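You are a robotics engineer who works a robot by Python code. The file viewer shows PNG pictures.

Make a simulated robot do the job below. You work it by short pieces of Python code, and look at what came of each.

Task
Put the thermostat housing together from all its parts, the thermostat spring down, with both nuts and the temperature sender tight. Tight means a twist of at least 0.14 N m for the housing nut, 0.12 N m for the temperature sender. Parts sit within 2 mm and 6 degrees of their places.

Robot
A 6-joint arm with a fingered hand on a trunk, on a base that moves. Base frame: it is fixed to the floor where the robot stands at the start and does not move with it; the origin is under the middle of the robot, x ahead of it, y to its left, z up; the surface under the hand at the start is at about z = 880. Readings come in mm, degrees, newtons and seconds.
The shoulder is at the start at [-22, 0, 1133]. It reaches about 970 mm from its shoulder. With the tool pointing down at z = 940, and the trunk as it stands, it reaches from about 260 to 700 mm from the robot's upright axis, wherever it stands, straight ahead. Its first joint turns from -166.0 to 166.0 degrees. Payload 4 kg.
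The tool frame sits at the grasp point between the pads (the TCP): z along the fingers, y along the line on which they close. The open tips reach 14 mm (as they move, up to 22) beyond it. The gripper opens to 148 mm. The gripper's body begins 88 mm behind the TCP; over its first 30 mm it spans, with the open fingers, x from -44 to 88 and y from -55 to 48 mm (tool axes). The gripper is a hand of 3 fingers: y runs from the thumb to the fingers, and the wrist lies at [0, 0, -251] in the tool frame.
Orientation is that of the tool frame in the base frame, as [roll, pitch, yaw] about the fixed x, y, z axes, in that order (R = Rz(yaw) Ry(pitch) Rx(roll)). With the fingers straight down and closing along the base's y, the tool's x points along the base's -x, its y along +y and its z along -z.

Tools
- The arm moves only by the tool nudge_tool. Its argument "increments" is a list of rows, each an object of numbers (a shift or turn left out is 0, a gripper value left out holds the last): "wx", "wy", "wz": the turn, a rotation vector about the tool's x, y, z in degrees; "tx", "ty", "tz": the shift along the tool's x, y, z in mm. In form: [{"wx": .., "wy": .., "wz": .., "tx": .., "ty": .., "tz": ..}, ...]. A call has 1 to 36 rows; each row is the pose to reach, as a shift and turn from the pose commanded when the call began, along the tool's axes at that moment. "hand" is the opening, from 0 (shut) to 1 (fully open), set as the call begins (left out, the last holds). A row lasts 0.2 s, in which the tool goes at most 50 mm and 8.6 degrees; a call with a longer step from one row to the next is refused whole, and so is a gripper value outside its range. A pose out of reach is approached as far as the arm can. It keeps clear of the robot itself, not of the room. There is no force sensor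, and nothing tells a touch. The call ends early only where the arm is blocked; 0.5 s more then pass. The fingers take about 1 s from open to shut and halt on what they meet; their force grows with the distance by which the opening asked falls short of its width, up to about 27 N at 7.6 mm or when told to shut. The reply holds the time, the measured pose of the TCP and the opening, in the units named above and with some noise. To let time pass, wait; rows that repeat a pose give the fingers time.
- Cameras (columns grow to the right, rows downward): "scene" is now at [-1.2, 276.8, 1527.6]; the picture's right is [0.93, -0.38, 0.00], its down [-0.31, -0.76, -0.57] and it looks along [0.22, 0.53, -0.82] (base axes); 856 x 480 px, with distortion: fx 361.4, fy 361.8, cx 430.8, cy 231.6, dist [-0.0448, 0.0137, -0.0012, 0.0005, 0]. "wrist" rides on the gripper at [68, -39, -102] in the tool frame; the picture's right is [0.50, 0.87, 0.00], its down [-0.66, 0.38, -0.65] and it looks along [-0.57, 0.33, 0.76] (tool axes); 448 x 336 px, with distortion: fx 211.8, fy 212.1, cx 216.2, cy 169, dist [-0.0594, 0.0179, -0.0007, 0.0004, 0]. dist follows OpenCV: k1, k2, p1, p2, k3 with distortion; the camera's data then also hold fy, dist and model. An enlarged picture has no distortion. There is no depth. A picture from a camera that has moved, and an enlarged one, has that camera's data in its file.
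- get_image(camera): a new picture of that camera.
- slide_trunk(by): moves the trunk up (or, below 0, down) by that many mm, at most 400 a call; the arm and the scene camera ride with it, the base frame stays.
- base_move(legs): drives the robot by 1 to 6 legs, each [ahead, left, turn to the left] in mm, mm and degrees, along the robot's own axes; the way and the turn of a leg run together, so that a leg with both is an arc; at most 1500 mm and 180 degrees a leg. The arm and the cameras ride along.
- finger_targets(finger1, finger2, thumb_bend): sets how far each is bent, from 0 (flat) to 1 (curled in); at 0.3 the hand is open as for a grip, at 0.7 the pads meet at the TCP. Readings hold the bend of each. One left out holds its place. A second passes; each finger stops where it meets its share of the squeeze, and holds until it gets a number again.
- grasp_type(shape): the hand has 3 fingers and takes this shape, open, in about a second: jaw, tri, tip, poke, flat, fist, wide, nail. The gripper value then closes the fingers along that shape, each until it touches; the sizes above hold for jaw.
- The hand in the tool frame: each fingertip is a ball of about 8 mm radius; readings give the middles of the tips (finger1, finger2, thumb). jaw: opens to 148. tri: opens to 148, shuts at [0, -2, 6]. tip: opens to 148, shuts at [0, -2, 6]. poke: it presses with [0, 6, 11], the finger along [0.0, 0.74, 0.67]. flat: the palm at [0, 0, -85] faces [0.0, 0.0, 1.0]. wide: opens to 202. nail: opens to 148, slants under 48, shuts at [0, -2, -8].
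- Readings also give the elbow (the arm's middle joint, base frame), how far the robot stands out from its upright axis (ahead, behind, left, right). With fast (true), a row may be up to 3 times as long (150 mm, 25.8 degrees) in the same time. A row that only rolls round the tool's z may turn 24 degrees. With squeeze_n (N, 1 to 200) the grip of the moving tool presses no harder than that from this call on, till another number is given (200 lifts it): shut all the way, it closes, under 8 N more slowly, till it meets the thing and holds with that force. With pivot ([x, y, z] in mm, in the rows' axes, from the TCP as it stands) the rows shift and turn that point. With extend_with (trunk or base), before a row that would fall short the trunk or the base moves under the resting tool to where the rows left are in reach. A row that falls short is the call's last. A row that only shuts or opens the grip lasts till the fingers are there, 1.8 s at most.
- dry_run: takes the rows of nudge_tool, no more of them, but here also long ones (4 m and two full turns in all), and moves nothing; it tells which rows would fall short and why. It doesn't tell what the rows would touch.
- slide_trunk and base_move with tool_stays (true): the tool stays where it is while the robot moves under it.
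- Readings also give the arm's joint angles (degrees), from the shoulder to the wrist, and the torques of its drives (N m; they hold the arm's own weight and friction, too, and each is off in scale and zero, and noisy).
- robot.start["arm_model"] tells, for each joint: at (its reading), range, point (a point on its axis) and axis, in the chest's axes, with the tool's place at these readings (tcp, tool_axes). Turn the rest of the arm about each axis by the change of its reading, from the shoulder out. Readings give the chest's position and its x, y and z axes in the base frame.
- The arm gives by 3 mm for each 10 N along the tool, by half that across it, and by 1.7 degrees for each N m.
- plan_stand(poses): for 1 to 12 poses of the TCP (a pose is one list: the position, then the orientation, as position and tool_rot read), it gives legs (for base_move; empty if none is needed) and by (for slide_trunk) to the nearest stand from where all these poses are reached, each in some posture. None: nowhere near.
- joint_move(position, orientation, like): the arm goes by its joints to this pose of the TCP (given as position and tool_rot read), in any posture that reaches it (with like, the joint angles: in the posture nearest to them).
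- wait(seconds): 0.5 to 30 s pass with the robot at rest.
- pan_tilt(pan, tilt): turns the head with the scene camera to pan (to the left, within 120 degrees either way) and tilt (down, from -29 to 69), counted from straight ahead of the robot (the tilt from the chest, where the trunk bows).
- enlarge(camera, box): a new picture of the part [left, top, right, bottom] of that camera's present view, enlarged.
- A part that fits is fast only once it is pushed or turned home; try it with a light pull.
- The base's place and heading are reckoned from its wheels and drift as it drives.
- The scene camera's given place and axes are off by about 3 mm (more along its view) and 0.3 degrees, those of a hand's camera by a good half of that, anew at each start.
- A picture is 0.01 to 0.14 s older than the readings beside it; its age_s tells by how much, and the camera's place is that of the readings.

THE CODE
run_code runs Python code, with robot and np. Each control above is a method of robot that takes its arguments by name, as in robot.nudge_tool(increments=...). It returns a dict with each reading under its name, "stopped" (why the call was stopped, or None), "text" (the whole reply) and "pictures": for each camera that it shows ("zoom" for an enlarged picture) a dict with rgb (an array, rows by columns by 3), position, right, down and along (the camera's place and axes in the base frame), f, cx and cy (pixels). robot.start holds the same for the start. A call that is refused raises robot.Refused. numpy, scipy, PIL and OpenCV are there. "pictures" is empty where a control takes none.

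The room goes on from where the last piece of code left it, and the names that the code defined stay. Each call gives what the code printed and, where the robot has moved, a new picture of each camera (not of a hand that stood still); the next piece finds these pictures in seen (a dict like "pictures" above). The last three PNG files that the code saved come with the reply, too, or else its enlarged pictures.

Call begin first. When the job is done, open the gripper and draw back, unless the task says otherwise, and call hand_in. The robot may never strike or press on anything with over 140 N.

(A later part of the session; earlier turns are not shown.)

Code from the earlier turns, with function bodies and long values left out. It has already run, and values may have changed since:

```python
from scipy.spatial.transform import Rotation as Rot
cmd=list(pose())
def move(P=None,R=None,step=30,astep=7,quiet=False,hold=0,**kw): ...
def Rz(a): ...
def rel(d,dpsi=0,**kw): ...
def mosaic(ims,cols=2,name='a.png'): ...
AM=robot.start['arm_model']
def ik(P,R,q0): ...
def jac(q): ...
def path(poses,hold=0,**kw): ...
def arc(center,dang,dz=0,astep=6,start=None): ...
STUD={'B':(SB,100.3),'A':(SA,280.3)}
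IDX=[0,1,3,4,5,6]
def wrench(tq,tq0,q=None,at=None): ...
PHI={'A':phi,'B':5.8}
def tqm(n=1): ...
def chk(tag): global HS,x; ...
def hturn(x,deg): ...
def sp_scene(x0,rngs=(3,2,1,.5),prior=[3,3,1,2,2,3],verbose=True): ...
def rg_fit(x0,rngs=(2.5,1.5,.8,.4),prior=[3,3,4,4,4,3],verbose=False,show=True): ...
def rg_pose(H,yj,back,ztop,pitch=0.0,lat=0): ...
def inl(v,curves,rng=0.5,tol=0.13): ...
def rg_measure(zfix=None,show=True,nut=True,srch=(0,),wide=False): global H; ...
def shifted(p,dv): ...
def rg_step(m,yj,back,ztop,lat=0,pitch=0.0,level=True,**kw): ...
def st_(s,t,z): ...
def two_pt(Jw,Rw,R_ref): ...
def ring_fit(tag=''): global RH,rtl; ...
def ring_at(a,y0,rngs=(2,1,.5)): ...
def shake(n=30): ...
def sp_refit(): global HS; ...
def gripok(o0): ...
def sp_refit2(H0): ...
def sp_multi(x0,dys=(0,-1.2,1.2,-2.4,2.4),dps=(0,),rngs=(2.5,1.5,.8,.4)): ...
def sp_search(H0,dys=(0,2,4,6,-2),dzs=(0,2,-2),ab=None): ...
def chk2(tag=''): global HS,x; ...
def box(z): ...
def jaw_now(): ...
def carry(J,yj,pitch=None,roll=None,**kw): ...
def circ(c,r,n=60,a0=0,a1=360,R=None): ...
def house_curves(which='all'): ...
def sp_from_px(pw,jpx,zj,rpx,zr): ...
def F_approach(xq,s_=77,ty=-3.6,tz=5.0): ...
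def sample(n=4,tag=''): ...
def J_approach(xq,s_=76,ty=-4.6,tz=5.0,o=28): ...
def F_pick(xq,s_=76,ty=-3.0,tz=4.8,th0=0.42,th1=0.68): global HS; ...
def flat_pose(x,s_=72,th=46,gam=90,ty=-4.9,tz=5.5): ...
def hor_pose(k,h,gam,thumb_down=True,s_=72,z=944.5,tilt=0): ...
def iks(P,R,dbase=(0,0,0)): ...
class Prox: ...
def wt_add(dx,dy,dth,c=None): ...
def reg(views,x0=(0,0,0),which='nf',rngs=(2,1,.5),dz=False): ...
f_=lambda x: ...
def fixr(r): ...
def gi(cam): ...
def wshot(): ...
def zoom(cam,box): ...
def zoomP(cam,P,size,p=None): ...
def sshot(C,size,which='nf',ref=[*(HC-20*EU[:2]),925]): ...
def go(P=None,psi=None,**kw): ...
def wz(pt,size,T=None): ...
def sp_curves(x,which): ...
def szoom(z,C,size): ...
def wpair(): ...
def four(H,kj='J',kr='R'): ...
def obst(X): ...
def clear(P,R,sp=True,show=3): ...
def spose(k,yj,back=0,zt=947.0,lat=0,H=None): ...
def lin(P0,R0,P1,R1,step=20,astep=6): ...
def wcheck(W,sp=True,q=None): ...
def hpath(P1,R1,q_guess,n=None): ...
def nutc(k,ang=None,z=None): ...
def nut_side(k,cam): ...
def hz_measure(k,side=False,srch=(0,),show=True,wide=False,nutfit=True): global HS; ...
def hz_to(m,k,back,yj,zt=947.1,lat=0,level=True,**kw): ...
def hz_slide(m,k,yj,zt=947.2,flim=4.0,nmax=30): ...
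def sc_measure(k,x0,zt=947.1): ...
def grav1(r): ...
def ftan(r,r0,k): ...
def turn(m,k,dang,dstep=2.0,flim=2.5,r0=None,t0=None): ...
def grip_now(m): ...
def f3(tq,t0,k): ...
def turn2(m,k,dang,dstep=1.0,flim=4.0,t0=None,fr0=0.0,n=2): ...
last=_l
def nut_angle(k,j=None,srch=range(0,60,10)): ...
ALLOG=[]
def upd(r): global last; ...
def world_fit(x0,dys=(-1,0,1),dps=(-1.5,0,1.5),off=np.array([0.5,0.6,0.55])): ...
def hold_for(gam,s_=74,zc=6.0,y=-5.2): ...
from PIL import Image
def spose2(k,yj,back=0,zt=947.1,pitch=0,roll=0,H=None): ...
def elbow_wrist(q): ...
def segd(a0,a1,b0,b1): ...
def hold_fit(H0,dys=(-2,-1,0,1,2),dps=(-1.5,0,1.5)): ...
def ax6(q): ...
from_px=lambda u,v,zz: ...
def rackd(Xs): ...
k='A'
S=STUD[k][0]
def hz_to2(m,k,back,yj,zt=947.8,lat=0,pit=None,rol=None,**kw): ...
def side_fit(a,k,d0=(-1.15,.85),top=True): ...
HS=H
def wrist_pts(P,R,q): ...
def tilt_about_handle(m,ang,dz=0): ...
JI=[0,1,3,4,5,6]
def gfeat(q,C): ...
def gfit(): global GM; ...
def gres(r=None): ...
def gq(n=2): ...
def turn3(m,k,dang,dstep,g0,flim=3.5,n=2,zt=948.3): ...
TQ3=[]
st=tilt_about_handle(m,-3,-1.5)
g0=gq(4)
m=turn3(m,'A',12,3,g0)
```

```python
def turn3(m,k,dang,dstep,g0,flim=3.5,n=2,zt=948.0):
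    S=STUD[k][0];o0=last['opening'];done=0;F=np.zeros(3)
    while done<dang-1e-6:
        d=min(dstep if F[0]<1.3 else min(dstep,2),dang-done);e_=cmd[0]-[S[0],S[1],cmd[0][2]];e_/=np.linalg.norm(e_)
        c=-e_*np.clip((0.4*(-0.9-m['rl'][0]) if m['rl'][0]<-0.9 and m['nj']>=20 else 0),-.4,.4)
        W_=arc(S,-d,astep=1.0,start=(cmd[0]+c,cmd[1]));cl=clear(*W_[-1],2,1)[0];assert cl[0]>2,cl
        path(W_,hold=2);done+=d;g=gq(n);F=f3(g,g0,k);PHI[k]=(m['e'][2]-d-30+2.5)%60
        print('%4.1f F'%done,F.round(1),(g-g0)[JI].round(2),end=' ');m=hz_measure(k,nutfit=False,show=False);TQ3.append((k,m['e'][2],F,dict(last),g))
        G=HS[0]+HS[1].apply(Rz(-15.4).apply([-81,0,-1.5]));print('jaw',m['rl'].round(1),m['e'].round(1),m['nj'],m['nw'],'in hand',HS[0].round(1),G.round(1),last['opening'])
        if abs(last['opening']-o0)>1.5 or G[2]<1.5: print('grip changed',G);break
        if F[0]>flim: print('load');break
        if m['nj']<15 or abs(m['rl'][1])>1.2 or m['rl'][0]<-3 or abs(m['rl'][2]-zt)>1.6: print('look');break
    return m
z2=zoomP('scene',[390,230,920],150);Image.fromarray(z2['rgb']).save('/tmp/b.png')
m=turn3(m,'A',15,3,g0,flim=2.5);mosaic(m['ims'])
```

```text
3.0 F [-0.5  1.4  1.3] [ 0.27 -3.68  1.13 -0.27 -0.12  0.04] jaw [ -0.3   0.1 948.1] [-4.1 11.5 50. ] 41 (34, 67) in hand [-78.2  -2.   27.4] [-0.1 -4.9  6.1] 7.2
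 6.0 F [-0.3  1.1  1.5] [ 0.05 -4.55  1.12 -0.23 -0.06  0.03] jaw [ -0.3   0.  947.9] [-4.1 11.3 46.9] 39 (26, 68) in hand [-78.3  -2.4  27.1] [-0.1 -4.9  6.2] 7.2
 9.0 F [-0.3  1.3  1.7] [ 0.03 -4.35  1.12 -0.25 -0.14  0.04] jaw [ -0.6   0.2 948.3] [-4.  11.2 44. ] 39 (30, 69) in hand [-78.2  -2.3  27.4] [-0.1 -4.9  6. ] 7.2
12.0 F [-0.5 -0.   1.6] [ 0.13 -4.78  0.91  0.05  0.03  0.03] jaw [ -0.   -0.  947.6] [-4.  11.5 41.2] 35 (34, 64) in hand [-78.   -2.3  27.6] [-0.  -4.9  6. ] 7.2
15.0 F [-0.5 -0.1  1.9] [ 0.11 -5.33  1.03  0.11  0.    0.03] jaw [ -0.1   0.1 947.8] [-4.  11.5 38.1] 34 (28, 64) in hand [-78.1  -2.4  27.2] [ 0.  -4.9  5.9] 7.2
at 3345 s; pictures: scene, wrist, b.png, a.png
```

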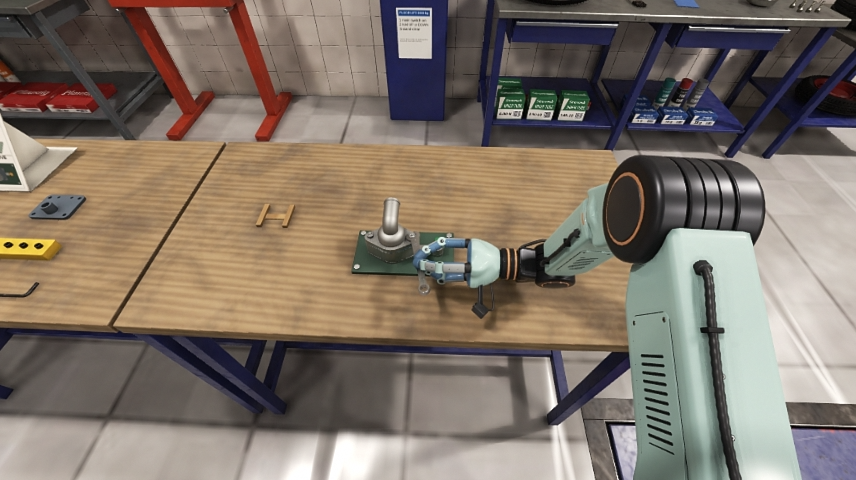

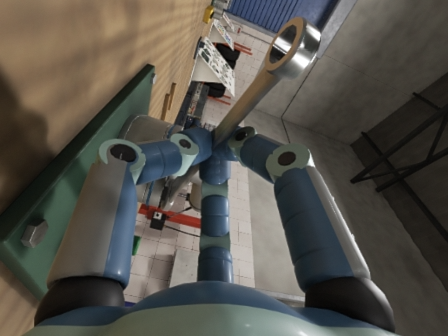

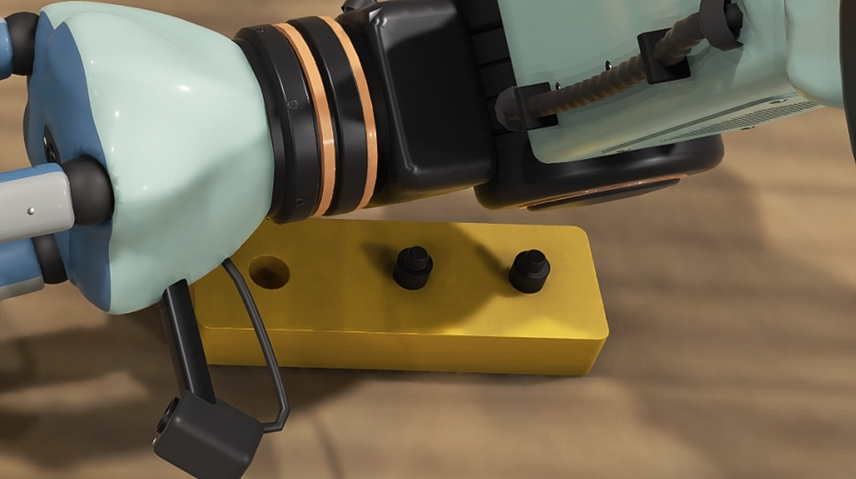

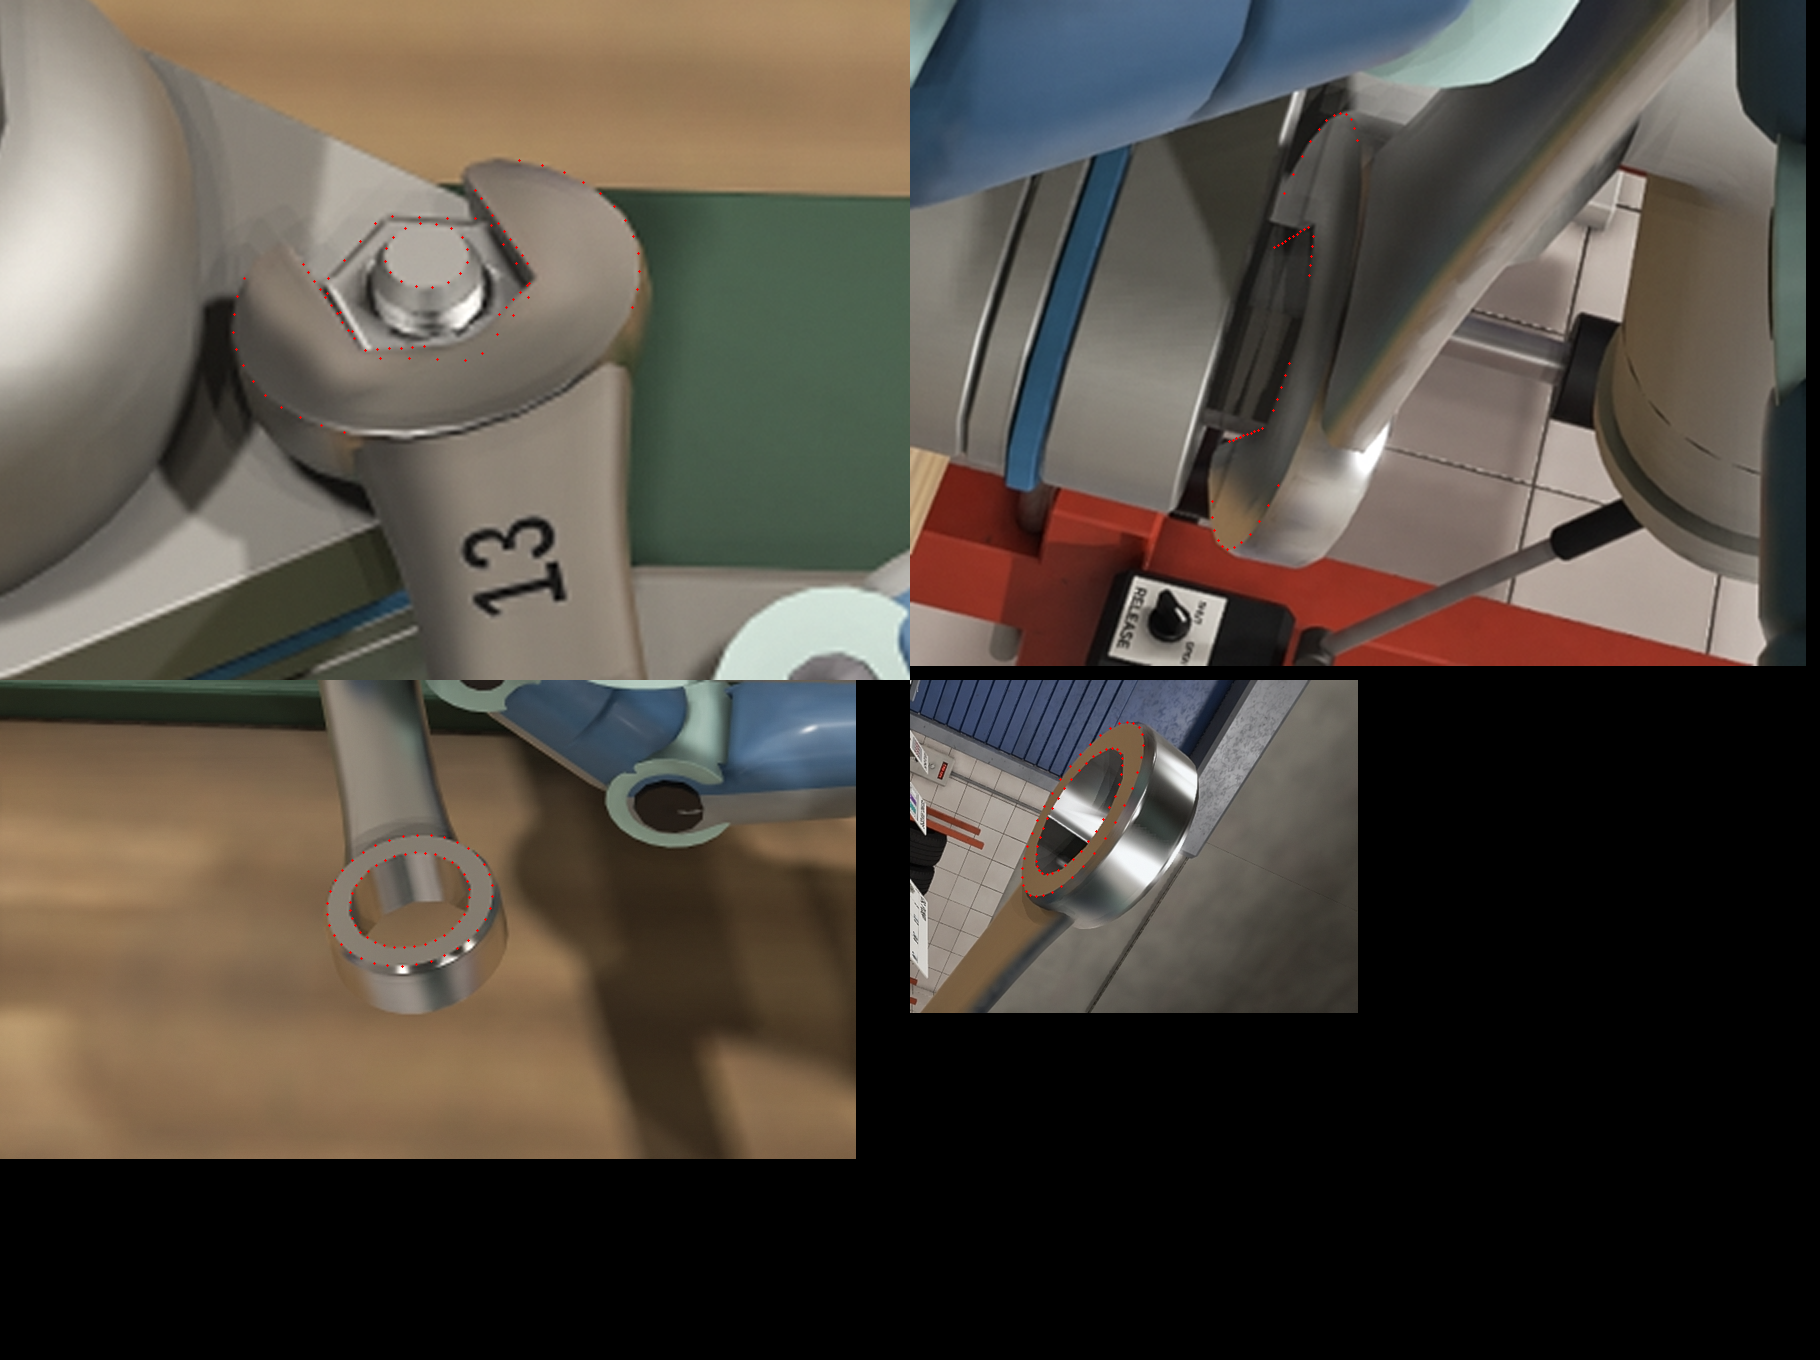

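```python
print(len(ALLOG));gfit()
for i in range(0,len(ALLOG),5):
    a_=ALLOG[i];print(a_[0],np.array(a_[1])[JI],np.array(a_[2])[JI],gres({'joint angles':a_[1],'joint torques':a_[2],'chest axes':a_[3]})[JI].round(2))
```

```text
84
j 1 sd 0.111 fric -0.034 last resid [ 0.38  0.    0.02  0.01  0.06  0.07 -0.11 -0.3   0.04 -0.11]
j 2 sd 0.139 fric -0.09 last resid [ 0.14  0.08  0.1  -0.27  0.42  0.03 -0.34 -0.45  0.17  0.17]
j 4 sd 0.116 fric 0.035 last resid [ 0.04 -0.12  0.01  0.2  -0.04 -0.03 -0.04 -0.47 -0.03 -0.04]
j 5 sd 0.054 fric -0.0 last resid [ 0.08  0.01 -0.   -0.03 -0.05 -0.08  0.11  0.21 -0.08 -0.14]
j 6 sd 0.043 fric 0.007 last resid [-0.01  0.    0.02 -0.04 -0.05 -0.    0.3   0.33 -0.13 -0.07]
j 7 sd 0.02 fric -0.013 last resid [-0.   -0.02 -0.03  0.02 -0.   -0.   -0.04 -0.01  0.01  0.02]
3269.0 [-13.1  51.6 125.1  -7.7 -93.9  -1. ] [ -0.16 -18.46  -0.84  -0.16  -1.41   0.  ] [ 0.02 -0.03 -0.12 -0.03  0.    0.  ]
3272.6 [-13.1  51.9 124.8  -7.7 -94.   -1. ] [ -0.16 -18.34  -0.23  -0.24  -1.4    0.01] [ 0.03  0.16  0.48 -0.11  0.01  0.01]
3274.9 [-15.3  52.1 124.3  -2.7 -93.8  -0.9] [ -0.02 -18.59  -0.96  -0.05  -1.4   -0.01] [ 0.2   0.   -0.15  0.08  0.01 -0.01]
3278.6 [-16.   52.  124.9  -2.1 -94.2  -1. ] [ -0.53 -18.6   -0.64  -0.26  -1.43  -0.02] [-0.28 -0.09  0.15 -0.12 -0.02 -0.02]
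3287.3 [ 19.3  49.5 122.7 -66.9 -91.8   2. ] [  0.79 -17.94  -0.38   0.08  -1.45  -0.08] [-0.23  0.13  0.04  0.16 -0.03 -0.06]
3299.4 [-28.   50.  119.6 -20.  -85.1  -1.7] [ -0.55 -19.58  -1.57  -0.06  -1.4    0.  ] [ 0.09 -0.13 -0.04 -0.01  0.02  0.02]
3306.8 [-11.2  46.7 126.6 -66.2 -88.8  -0.5] [ -0.12 -17.42  -0.54  -0.07  -1.43  -0.02] [ 0.04  0.17 -0.08  0.01 -0.01 -0.  ]
3308.3 [-11.2  46.7 126.6 -66.2 -88.8  -0.5] [ -0.01 -17.56  -0.38  -0.1   -1.41  -0.03] [ 0.15  0.03  0.08 -0.02  0.01 -0.01]
3316.4 [  -6.1   63.8   70.  -113.6 -105.2   46.7] [  0.05 -22.87  -4.16   0.71  -1.19  -0.01] [ 0.04  0.05 -0.16  0.01 -0.07 -0.01]
3319.3 [  -6.5   64.4   68.8 -113.5 -104.9   47.5] [ -0.07 -22.96  -4.13   0.73  -1.16   0.01] [-0.01  0.14 -0.02  0.   -0.05  0.01]
3321.6 [  -6.6   65.5   68.3 -111.8 -106.1   47.5] [ -0.07 -23.14  -4.1    0.73  -1.17  -0.02] [ 0.01  0.02 -0.18 -0.02 -0.07 -0.02]
3325.1 [  -6.9   65.6   67.8 -111.4 -106.    47.9] [ -0.12 -23.07  -4.19   0.82  -1.01  -0.02] [ 0.01  0.1  -0.22  0.04  0.08 -0.02]
3328.7 [  -7.6   66.2   66.2 -110.6 -105.8   49. ] [ -0.33 -23.72  -4.19   0.95  -0.78  -0.05] [-0.08 -0.43 -0.08  0.11  0.29 -0.06]
3331.8 [  -7.9   65.2   66.1 -112.3 -104.2   48.9] [ -0.27 -23.19  -4.37   0.82  -0.97  -0.02] [ 0.03  0.14  0.02  0.02  0.11 -0.02]
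3335.7 [  -7.4   60.    79.2 -107.   -96.8   42.8] [ -0.17 -21.98  -3.98   0.6   -1.19   0.03] [-0.01  0.06 -0.08  0.04 -0.03  0.03]
3338.9 [  -7.5   57.    87.2 -102.1  -92.4   38.9] [  0.1  -21.34  -3.3    0.52  -1.21   0.01] [0.22 0.03 0.26 0.03 0.01 0.01]
3342.8 [ -8.2  53.3  97.7 -93.3 -87.1  32.2] [ -0.08 -20.45  -3.08   0.5   -1.19   0.03] [-0.01  0.14 -0.06  0.06  0.1   0.03]
at 3345 s; pictures: none, as the robot has not moved
```

```python
def f3(g,g0,k,w=np.array([.15,1.5,.8,.08,.1,.05])):
    S=STUD[k][0];P_=np.array(last['position']);e=P_-[S[0],S[1],P_[2]];e/=np.linalg.norm(e);t=np.array([e[1],-e[0],0]);J=jac(np.array(last['joint angles'],float));d=(np.array(g)-np.array(g0))[IDX]
    F=np.linalg.lstsq(J.T[:,:3]/w[:,None],d/w,rcond=None)[0];return np.array([F@t,F@e,F[2]])
g0=np.zeros(7)
m=turn3(m,'A',18,3,g0,flim=2.5);mosaic(m['ims'])
```

```text
3.0 F [-0.4 -0.7 -0.4] [ 0.29  0.24 -0.21  0.15  0.15  0.  ] jaw [ -0.3   0.2 948.2] [-3.9 11.6 34.9] 36 (30, 67) in hand [-78.1  -2.5  27.3] [ 0.  -4.9  6. ] 7.2
 6.0 F [ 0.  -0.5 -0.4] [ 0.09  0.16 -0.06  0.08  0.13  0.01] jaw [ -0.    0.1 947.7] [-4.1 11.3 31.8] 36 (31, 68) in hand [-78.1  -1.9  27.1] [ 0.  -4.8  6.1] 7.2
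 9.0 F [ 0.  -0.1 -0.3] [ 0.02  0.47 -0.19  0.01  0.07  0.02] jaw [ -0.3   0.2 948.2] [-3.8 11.9 29.1] 34 (29, 68) in hand [-78.2  -2.8  27.2] [-0.  -4.9  5.9] 7.2
12.0 F [ 0.1  1.  -0.1] [-0.3   0.54  0.46 -0.25 -0.02  0.02] jaw [ -0.4   0.3 948.3] [-3.9 11.6 25.7] 29 (31, 68) in hand [-78.3  -2.4  27. ] [-0.1 -4.9  6. ] 7.2
15.0 F [-0.6  0.6  0. ] [ 0.18  0.72  0.3  -0.09 -0.02 -0.01] jaw [  0.4   0.2 947.2] [-4.  11.8 23.2] 29 (33, 70) in hand [-78.1  -2.4  27.5] [-0.1 -4.9  6. ] 7.2
18.0 F [ 0.2 -0.5 -0.3] [ 0.07  0.39 -0.16  0.1   0.08 -0.02] jaw [ -0.1   0.3 947.8] [-3.9 11.6 20.3] 37 (31, 68) in hand [-78.   -2.9  27.7] [-0.  -4.8  5.9] 7.2
at 3353 s; pictures: scene, wrist, a.png
```

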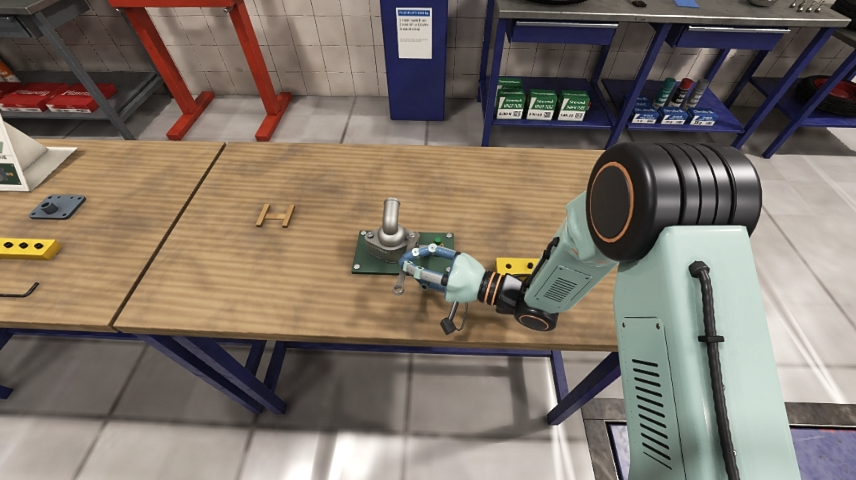

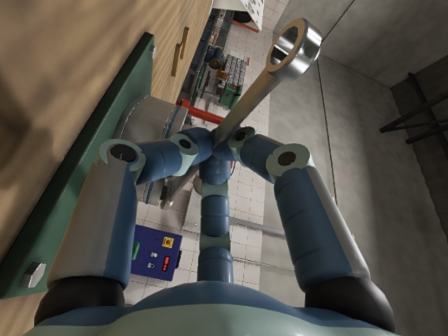

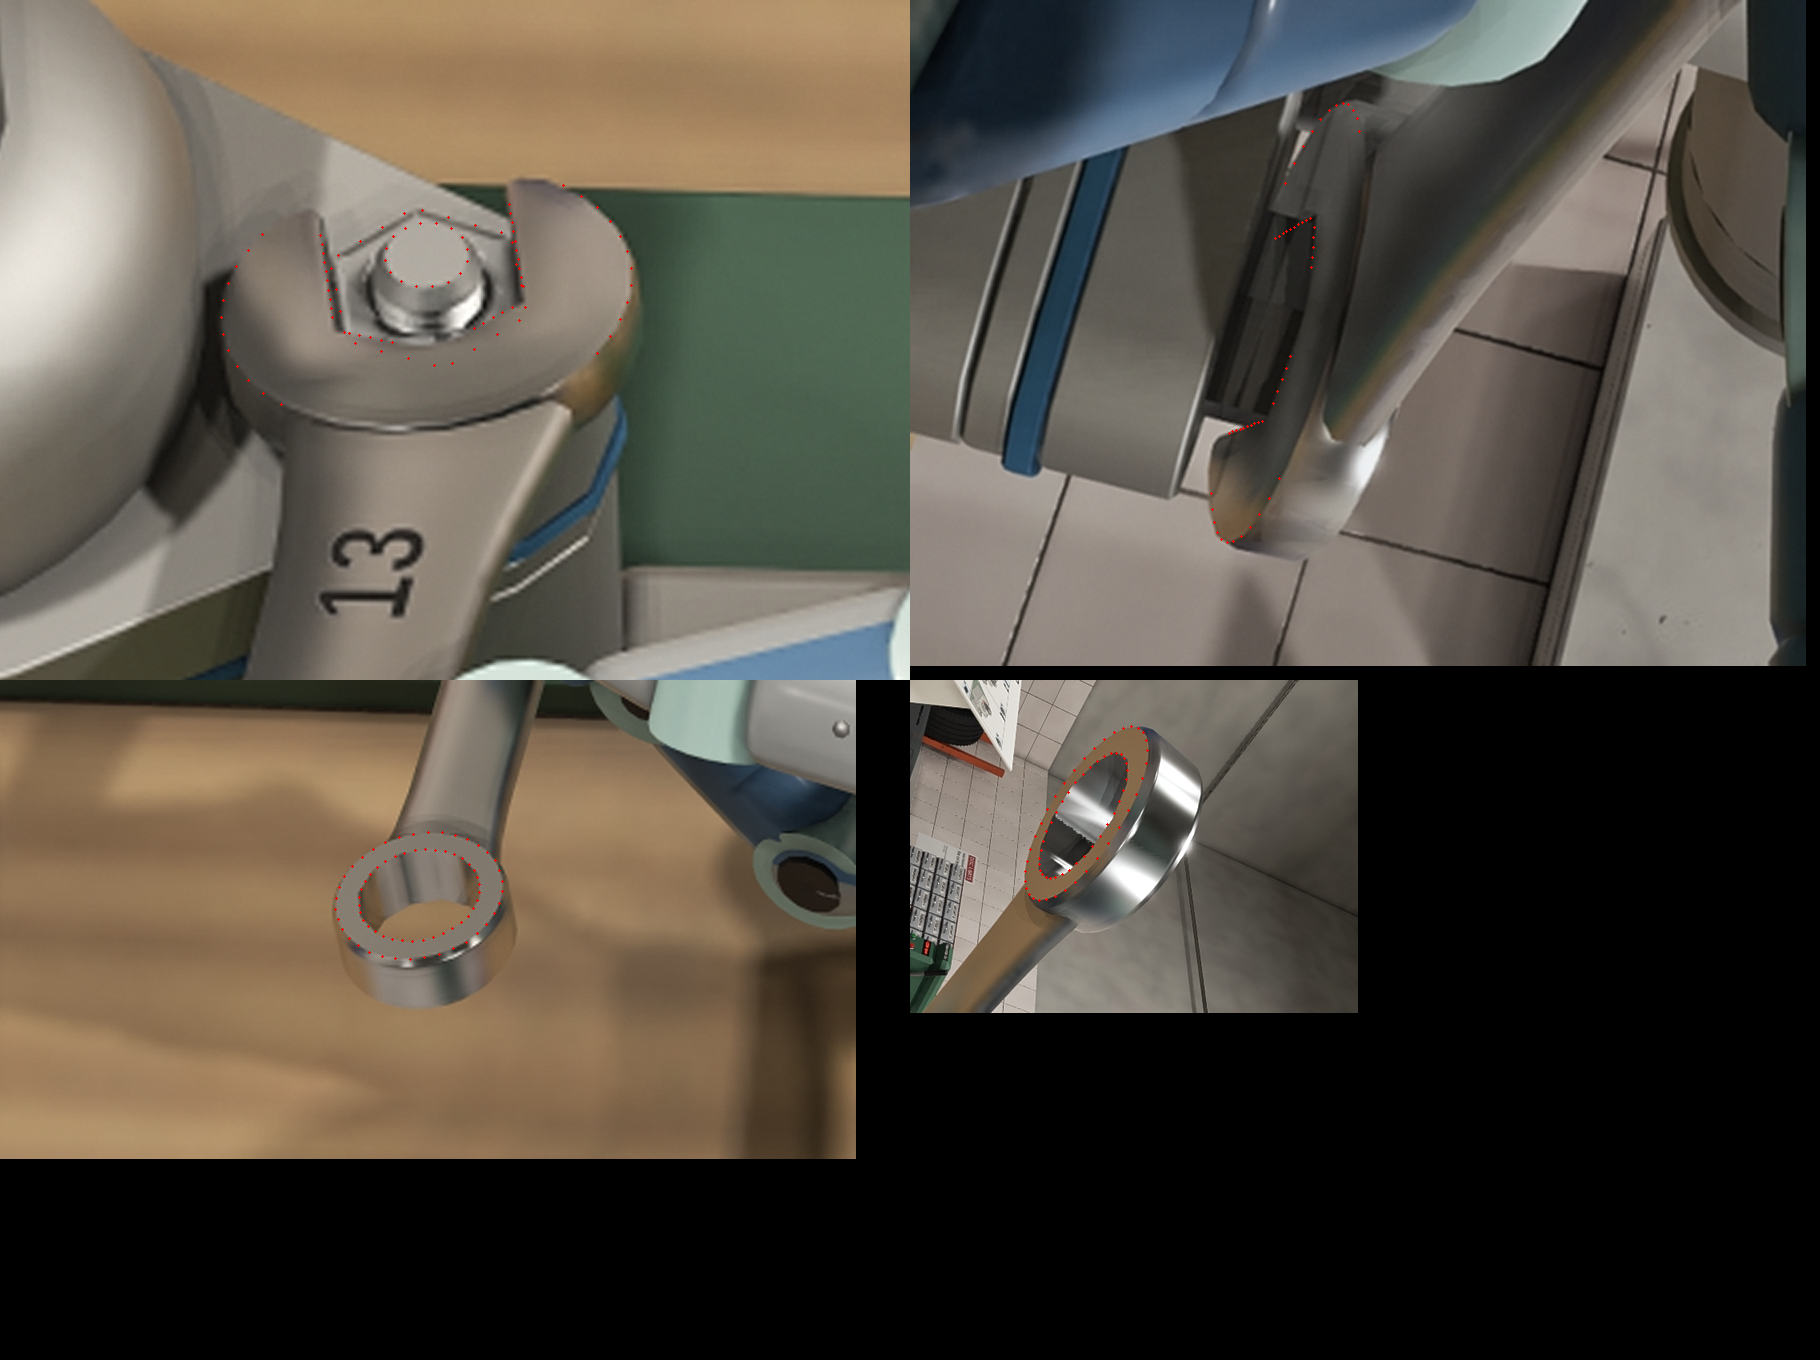

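```python
gfit()
m=turn3(m,'A',18,3,g0,flim=3.2);mosaic(m['ims'])
```

```text
j 1 sd 0.095 fric -0.03 last resid [ 0.02  0.02  0.06  0.06 -0.11 -0.3   0.03 -0.12  0.43 -0.36]
j 2 sd 0.146 fric -0.113 last resid [ 0.11 -0.27  0.4   0.03 -0.33 -0.43  0.22  0.14 -0.03  0.25]
j 4 sd 0.127 fric 0.032 last resid [ 0.02  0.19 -0.04 -0.03 -0.04 -0.48 -0.03 -0.01 -0.16  0.4 ]
j 5 sd 0.063 fric -0.0 last resid [-0.   -0.03 -0.05 -0.08  0.1   0.21 -0.09 -0.17  0.07 -0.27]
j 6 sd 0.042 fric 0.002 last resid [ 0.02 -0.02 -0.05  0.    0.3   0.35 -0.15 -0.1   0.09 -0.06]
j 7 sd 0.02 fric -0.012 last resid [-0.03  0.02 -0.   -0.   -0.04 -0.01  0.01  0.02 -0.01  0.01]
 3.0 F [-0.2  0.2 -0.1] [ 0.05  0.07  0.32 -0.02  0.03 -0.01] jaw [ -0.    0.3 948. ] [-4.3 11.5 17.5] 36 (29, 66) in hand [-78.   -2.6  28. ] [-0.  -4.9  6. ] 7.2
 6.0 F [ 1.3 -0.7 -0.5] [-0.34 -0.37  0.15  0.07  0.1   0.03] jaw [ -0.2   0.3 948.1] [-4.1 11.7 14.2] 41 (31, 69) in hand [-78.   -2.9  28.3] [ 0.  -5.   6.5] 7.2
 9.0 F [ 1.5  0.6 -0. ] [-0.89 -0.24  0.51 -0.24 -0.02  0.01] jaw [  0.1   0.3 947.8] [-4.  11.8 10.9] 40 (31, 69) in hand [-78.3  -3.1  27.6] [-0.1 -5.   6.5] 7.2
11.0 F [ 1.2 -0.1 -0.1] [-0.52  0.18  0.28 -0.07  0.01  0.02] jaw [  0.2   0.4 947.6] [-4.  11.6  9.2] 41 (36, 67) in hand [-78.1  -2.8  27.9] [-0.  -4.9  6.5] 7.2
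14.0 F [ 1.2  1.  -0. ] [-0.93  0.01  0.7  -0.32 -0.    0.  ] jaw [ -0.2   0.3 948.2] [-4.  11.7  6.1] 36 (33, 70) in hand [-78.3  -3.1  27.7] [-0.1 -5.   6.4] 7.2
17.0 F [0.8 0.8 0.1] [-0.73 -0.03  0.59 -0.25 -0.04  0.  ] jaw [  0.3   0.5 947.5] [-3.8 12.1  3.4] 35 (32, 64) in hand [-78.1  -3.5  28.2] [-0.1 -5.   6.3] 7.2
18.0 F [ 0.8  0.7 -0.2] [-0.61  0.06  0.44 -0.21  0.05  0.  ] jaw [  0.3   0.5 947.5] [-3.9 11.8  2.2] 34 (30, 61) in hand [-78.2  -3.3  28. ] [-0.1 -5.   6.4] 7.2
at 3362 s; pictures: scene, wrist, a.png
```

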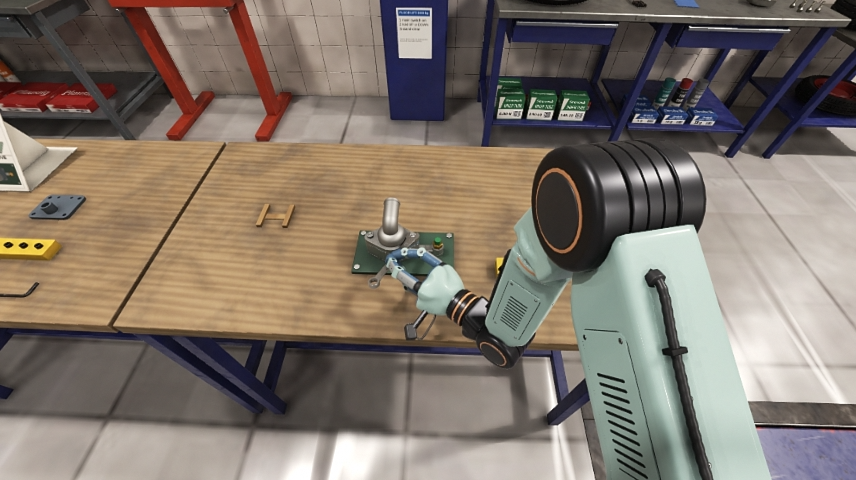

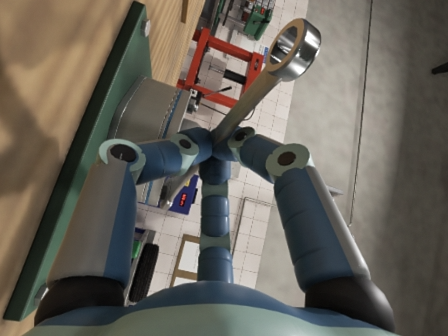

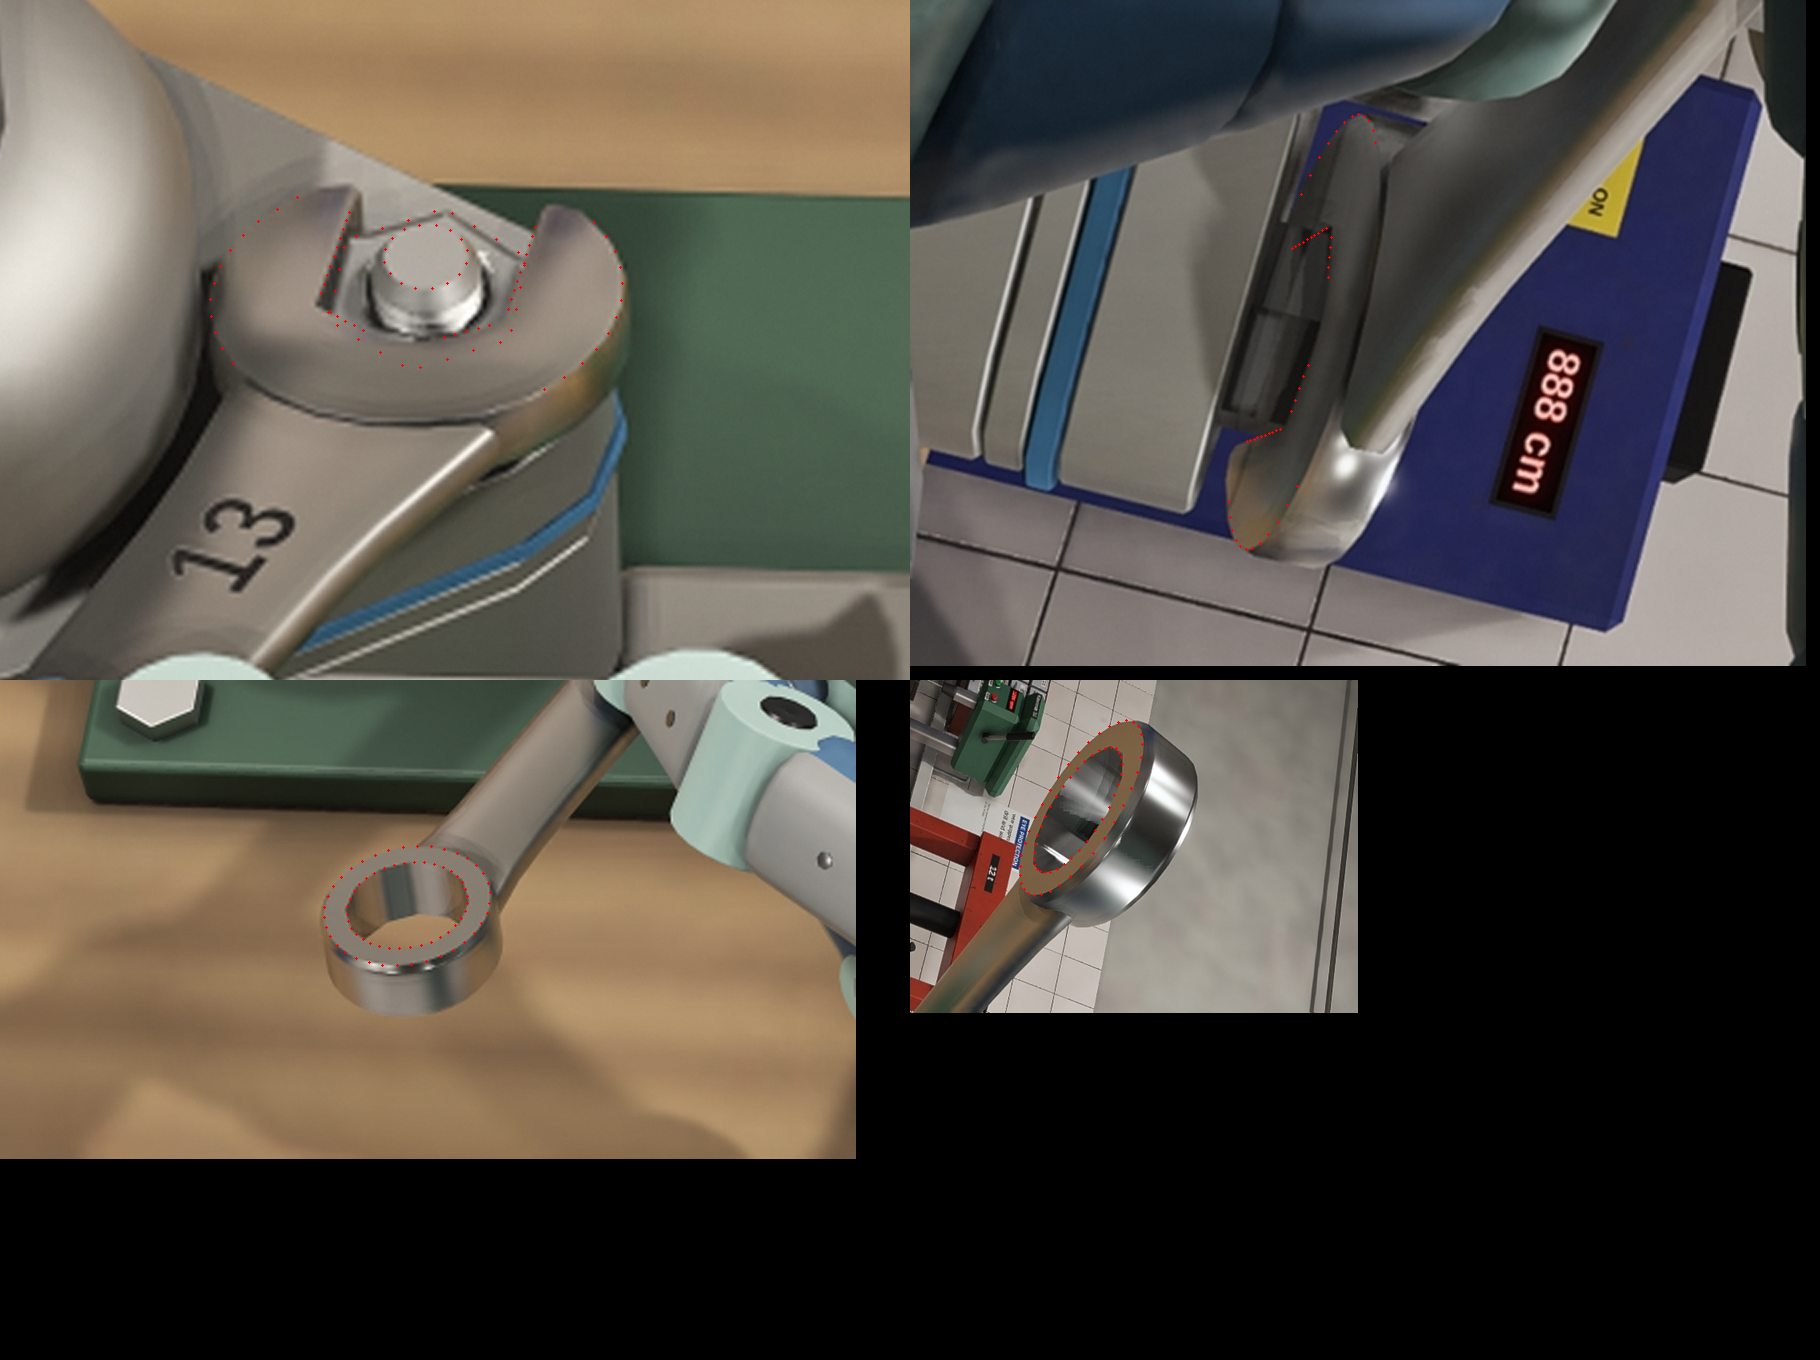

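```python
gl=gq(4)
path(arc(S,3.0,astep=1.0),hold=3);gu=gq(4);print('loaded',f3(gl,g0,k).round(2),'unloaded',f3(gu,g0,k).round(2))
m=hz_measure('A',nutfit=False);yj=5.2;t0=tqm(2)
for d,lat in ((2,0),(2,0),(2,0),(3,0),(3,0),(4,-.5),(5,-2),(5,-3)):
    rel(Rz(yj).apply([-d,lat,0.1]),quiet=True,hold=2,step=1.5);F=Rz(-yj).apply(wrench(last['joint torques'],t0));print(d,F.round(1),last['opening'])
    if np.linalg.norm(F[:2])>4: break
aA,imA=nut_angle('A');PHI['A']=aA
m=hz_measure('A',wide=True);mosaic(m['ims'])
```

```text
loaded [ 1.76 -0.01 -0.17] unloaded [ 0.73 -0.84 -0.06]
jaw [ -0.05   0.34 947.93] rpy [-4.2 12.1  5. ] | nut 34.9 | sc 10 32 63 (28, 68) off [-0.9  0.1  0.3] | tool jaw [-78.2  -3.2  27.7] grip [-8.7 -4.9  8.9] 7.2
2 [-2.2  0.5  0.4] 7.2
2 [-1.4 -0.3  0.2] 7.2
2 [-4.1  1.1  0.4] 7.2
nut A [(np.float64(25.6), np.float64(35.5)), (np.float64(25.6), np.float64(34.9)), (np.float64(24.6), np.float64(34.9)), (np.float64(24.6), np.float64(34.9)), (np.float64(24.6), np.float64(35.5))]
jaw [ -4.52   0.26 948.45] rpy [-3.8 11.2  5.5] | nut 34.3 | sc 22 48 57 (37, 65) off [-1.  -0.3  0.1] | tool jaw [-78.3  -2.3  28.7] grip [-9.1 -4.9  9. ] 7.2
at 3368 s; pictures: scene, wrist, a.png
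```

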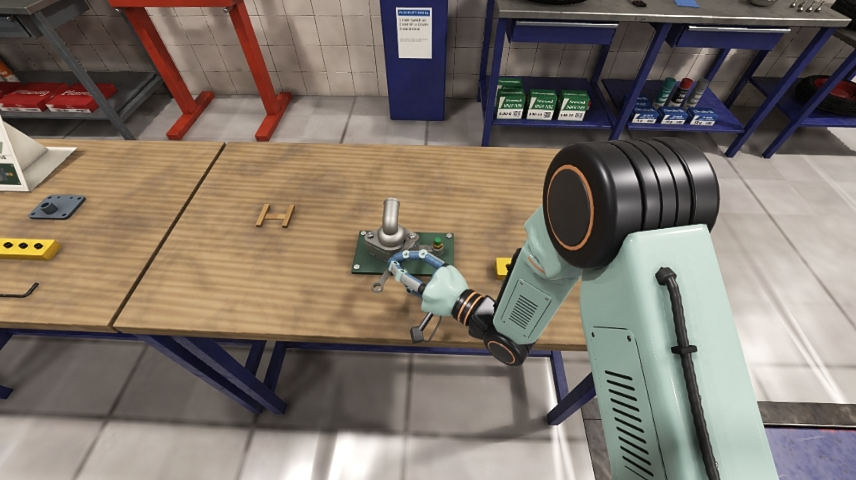

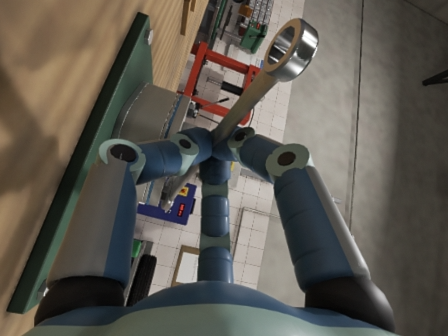

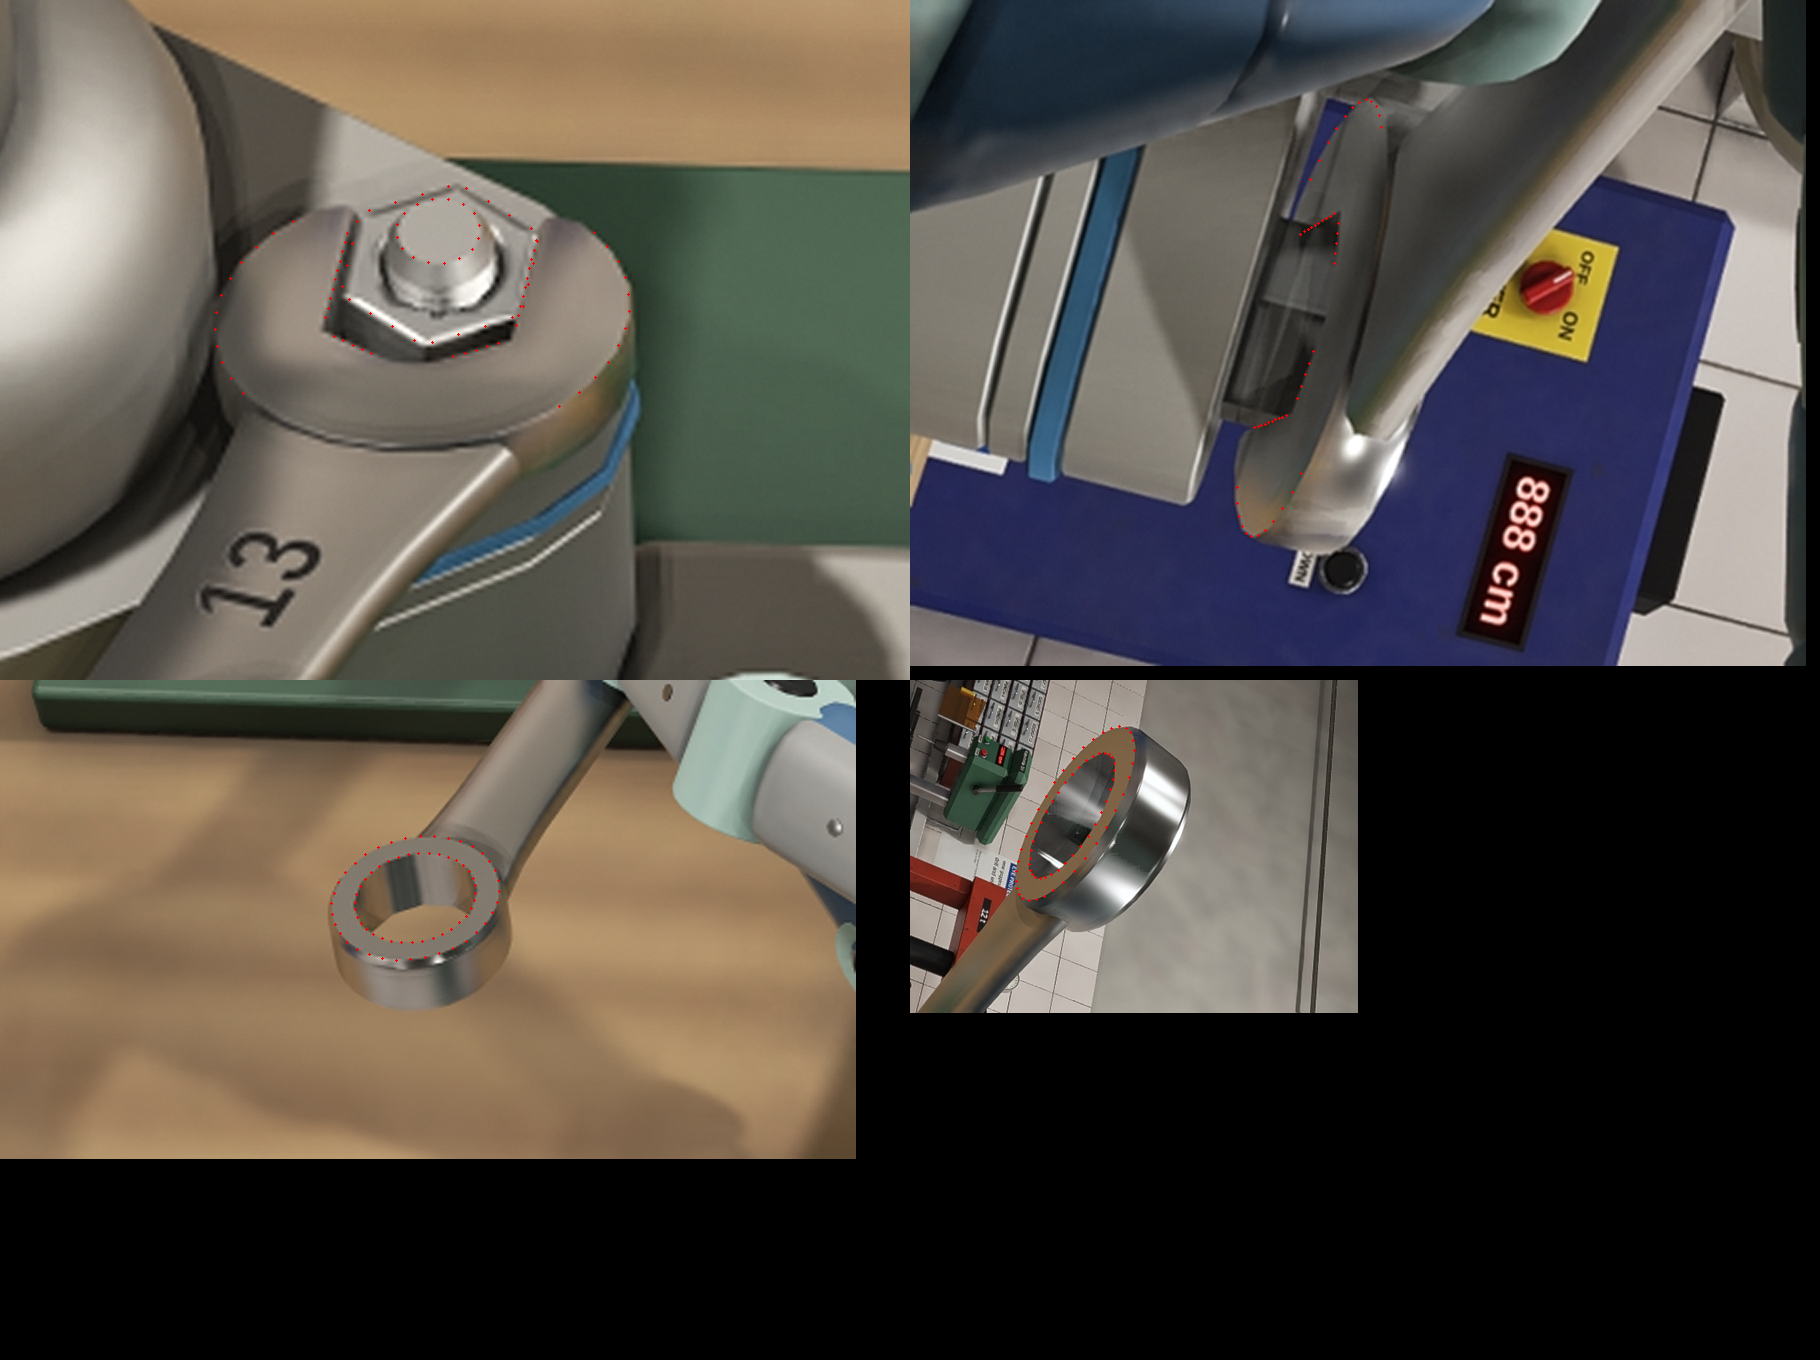

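```python
st=tilt_about_handle(m,4,0);print(clear(*st,2));move(*st,astep=1,step=1,hold=3,quiet=True)
print(f3(gq(3),g0,k).round(1));m=hz_measure('A')
for d,lat in ((1.5,0),(2,0),(2,0),(3,0),(3,-.3),(4,-1),(5,-3)):
    rel(Rz(yj).apply([-d,lat,0.1]),quiet=True,hold=2,step=1.5);F=f3(gq(1),g0,k);print(d,F.round(1),last['opening'])
    if np.linalg.norm(F[:2])>4: break
aA,imA=nut_angle('A');PHI['A']=aA
m=hz_measure('A',wide=True);mosaic(m['ims'])
```

```text
[(12.6, 'sp35', 'house'), (12.9, 'sp35', 'dome'), (23.6, 'sp35', 'tube')]
[ 0.2 -0.2 -0. ]
jaw [ -5.55   0.38 947.75] rpy [-2.5 11.4  5.2] | nut 34.4 | sc 24 43 55 (34, 67) off [-1.  -0.3  0.1] | tool jaw [-78.1  -2.8  28.2] grip [-8.8 -4.9  8.8] 7.2
1.5 [-0.4  0.6  0.1] 7.2
2 [-0.5  0.6  0.1] 7.2
2 [-0.4  0.6 -0. ] 7.2
3 [-0.8  0.5 -0. ] 7.2
3 [-0.5  0.5 -0. ] 7.2
4 [0.3 0.1 0.4] 7.2
5 [-1.2  1.1  0.1] 7.2
nut A [(np.float64(25.6), np.float64(34.8)), (np.float64(24.6), np.float64(35.1)), (np.float64(24.6), np.float64(35.1)), (np.float64(24.6), np.float64(35.1)), (np.float64(23.6), np.float64(35.3))]
jaw [-27.33  -4.32 949.27] rpy [-3.3 11.4  4.8] | nut 35.1 | sc 26 47 66 (26, 68) off [-1.4  0.1  0.1] | tool jaw [-78.3  -2.5  27.7] grip [-8.8 -4.9  8.8] 7.2
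at 3378 s; pictures: scene, wrist, a.png
```

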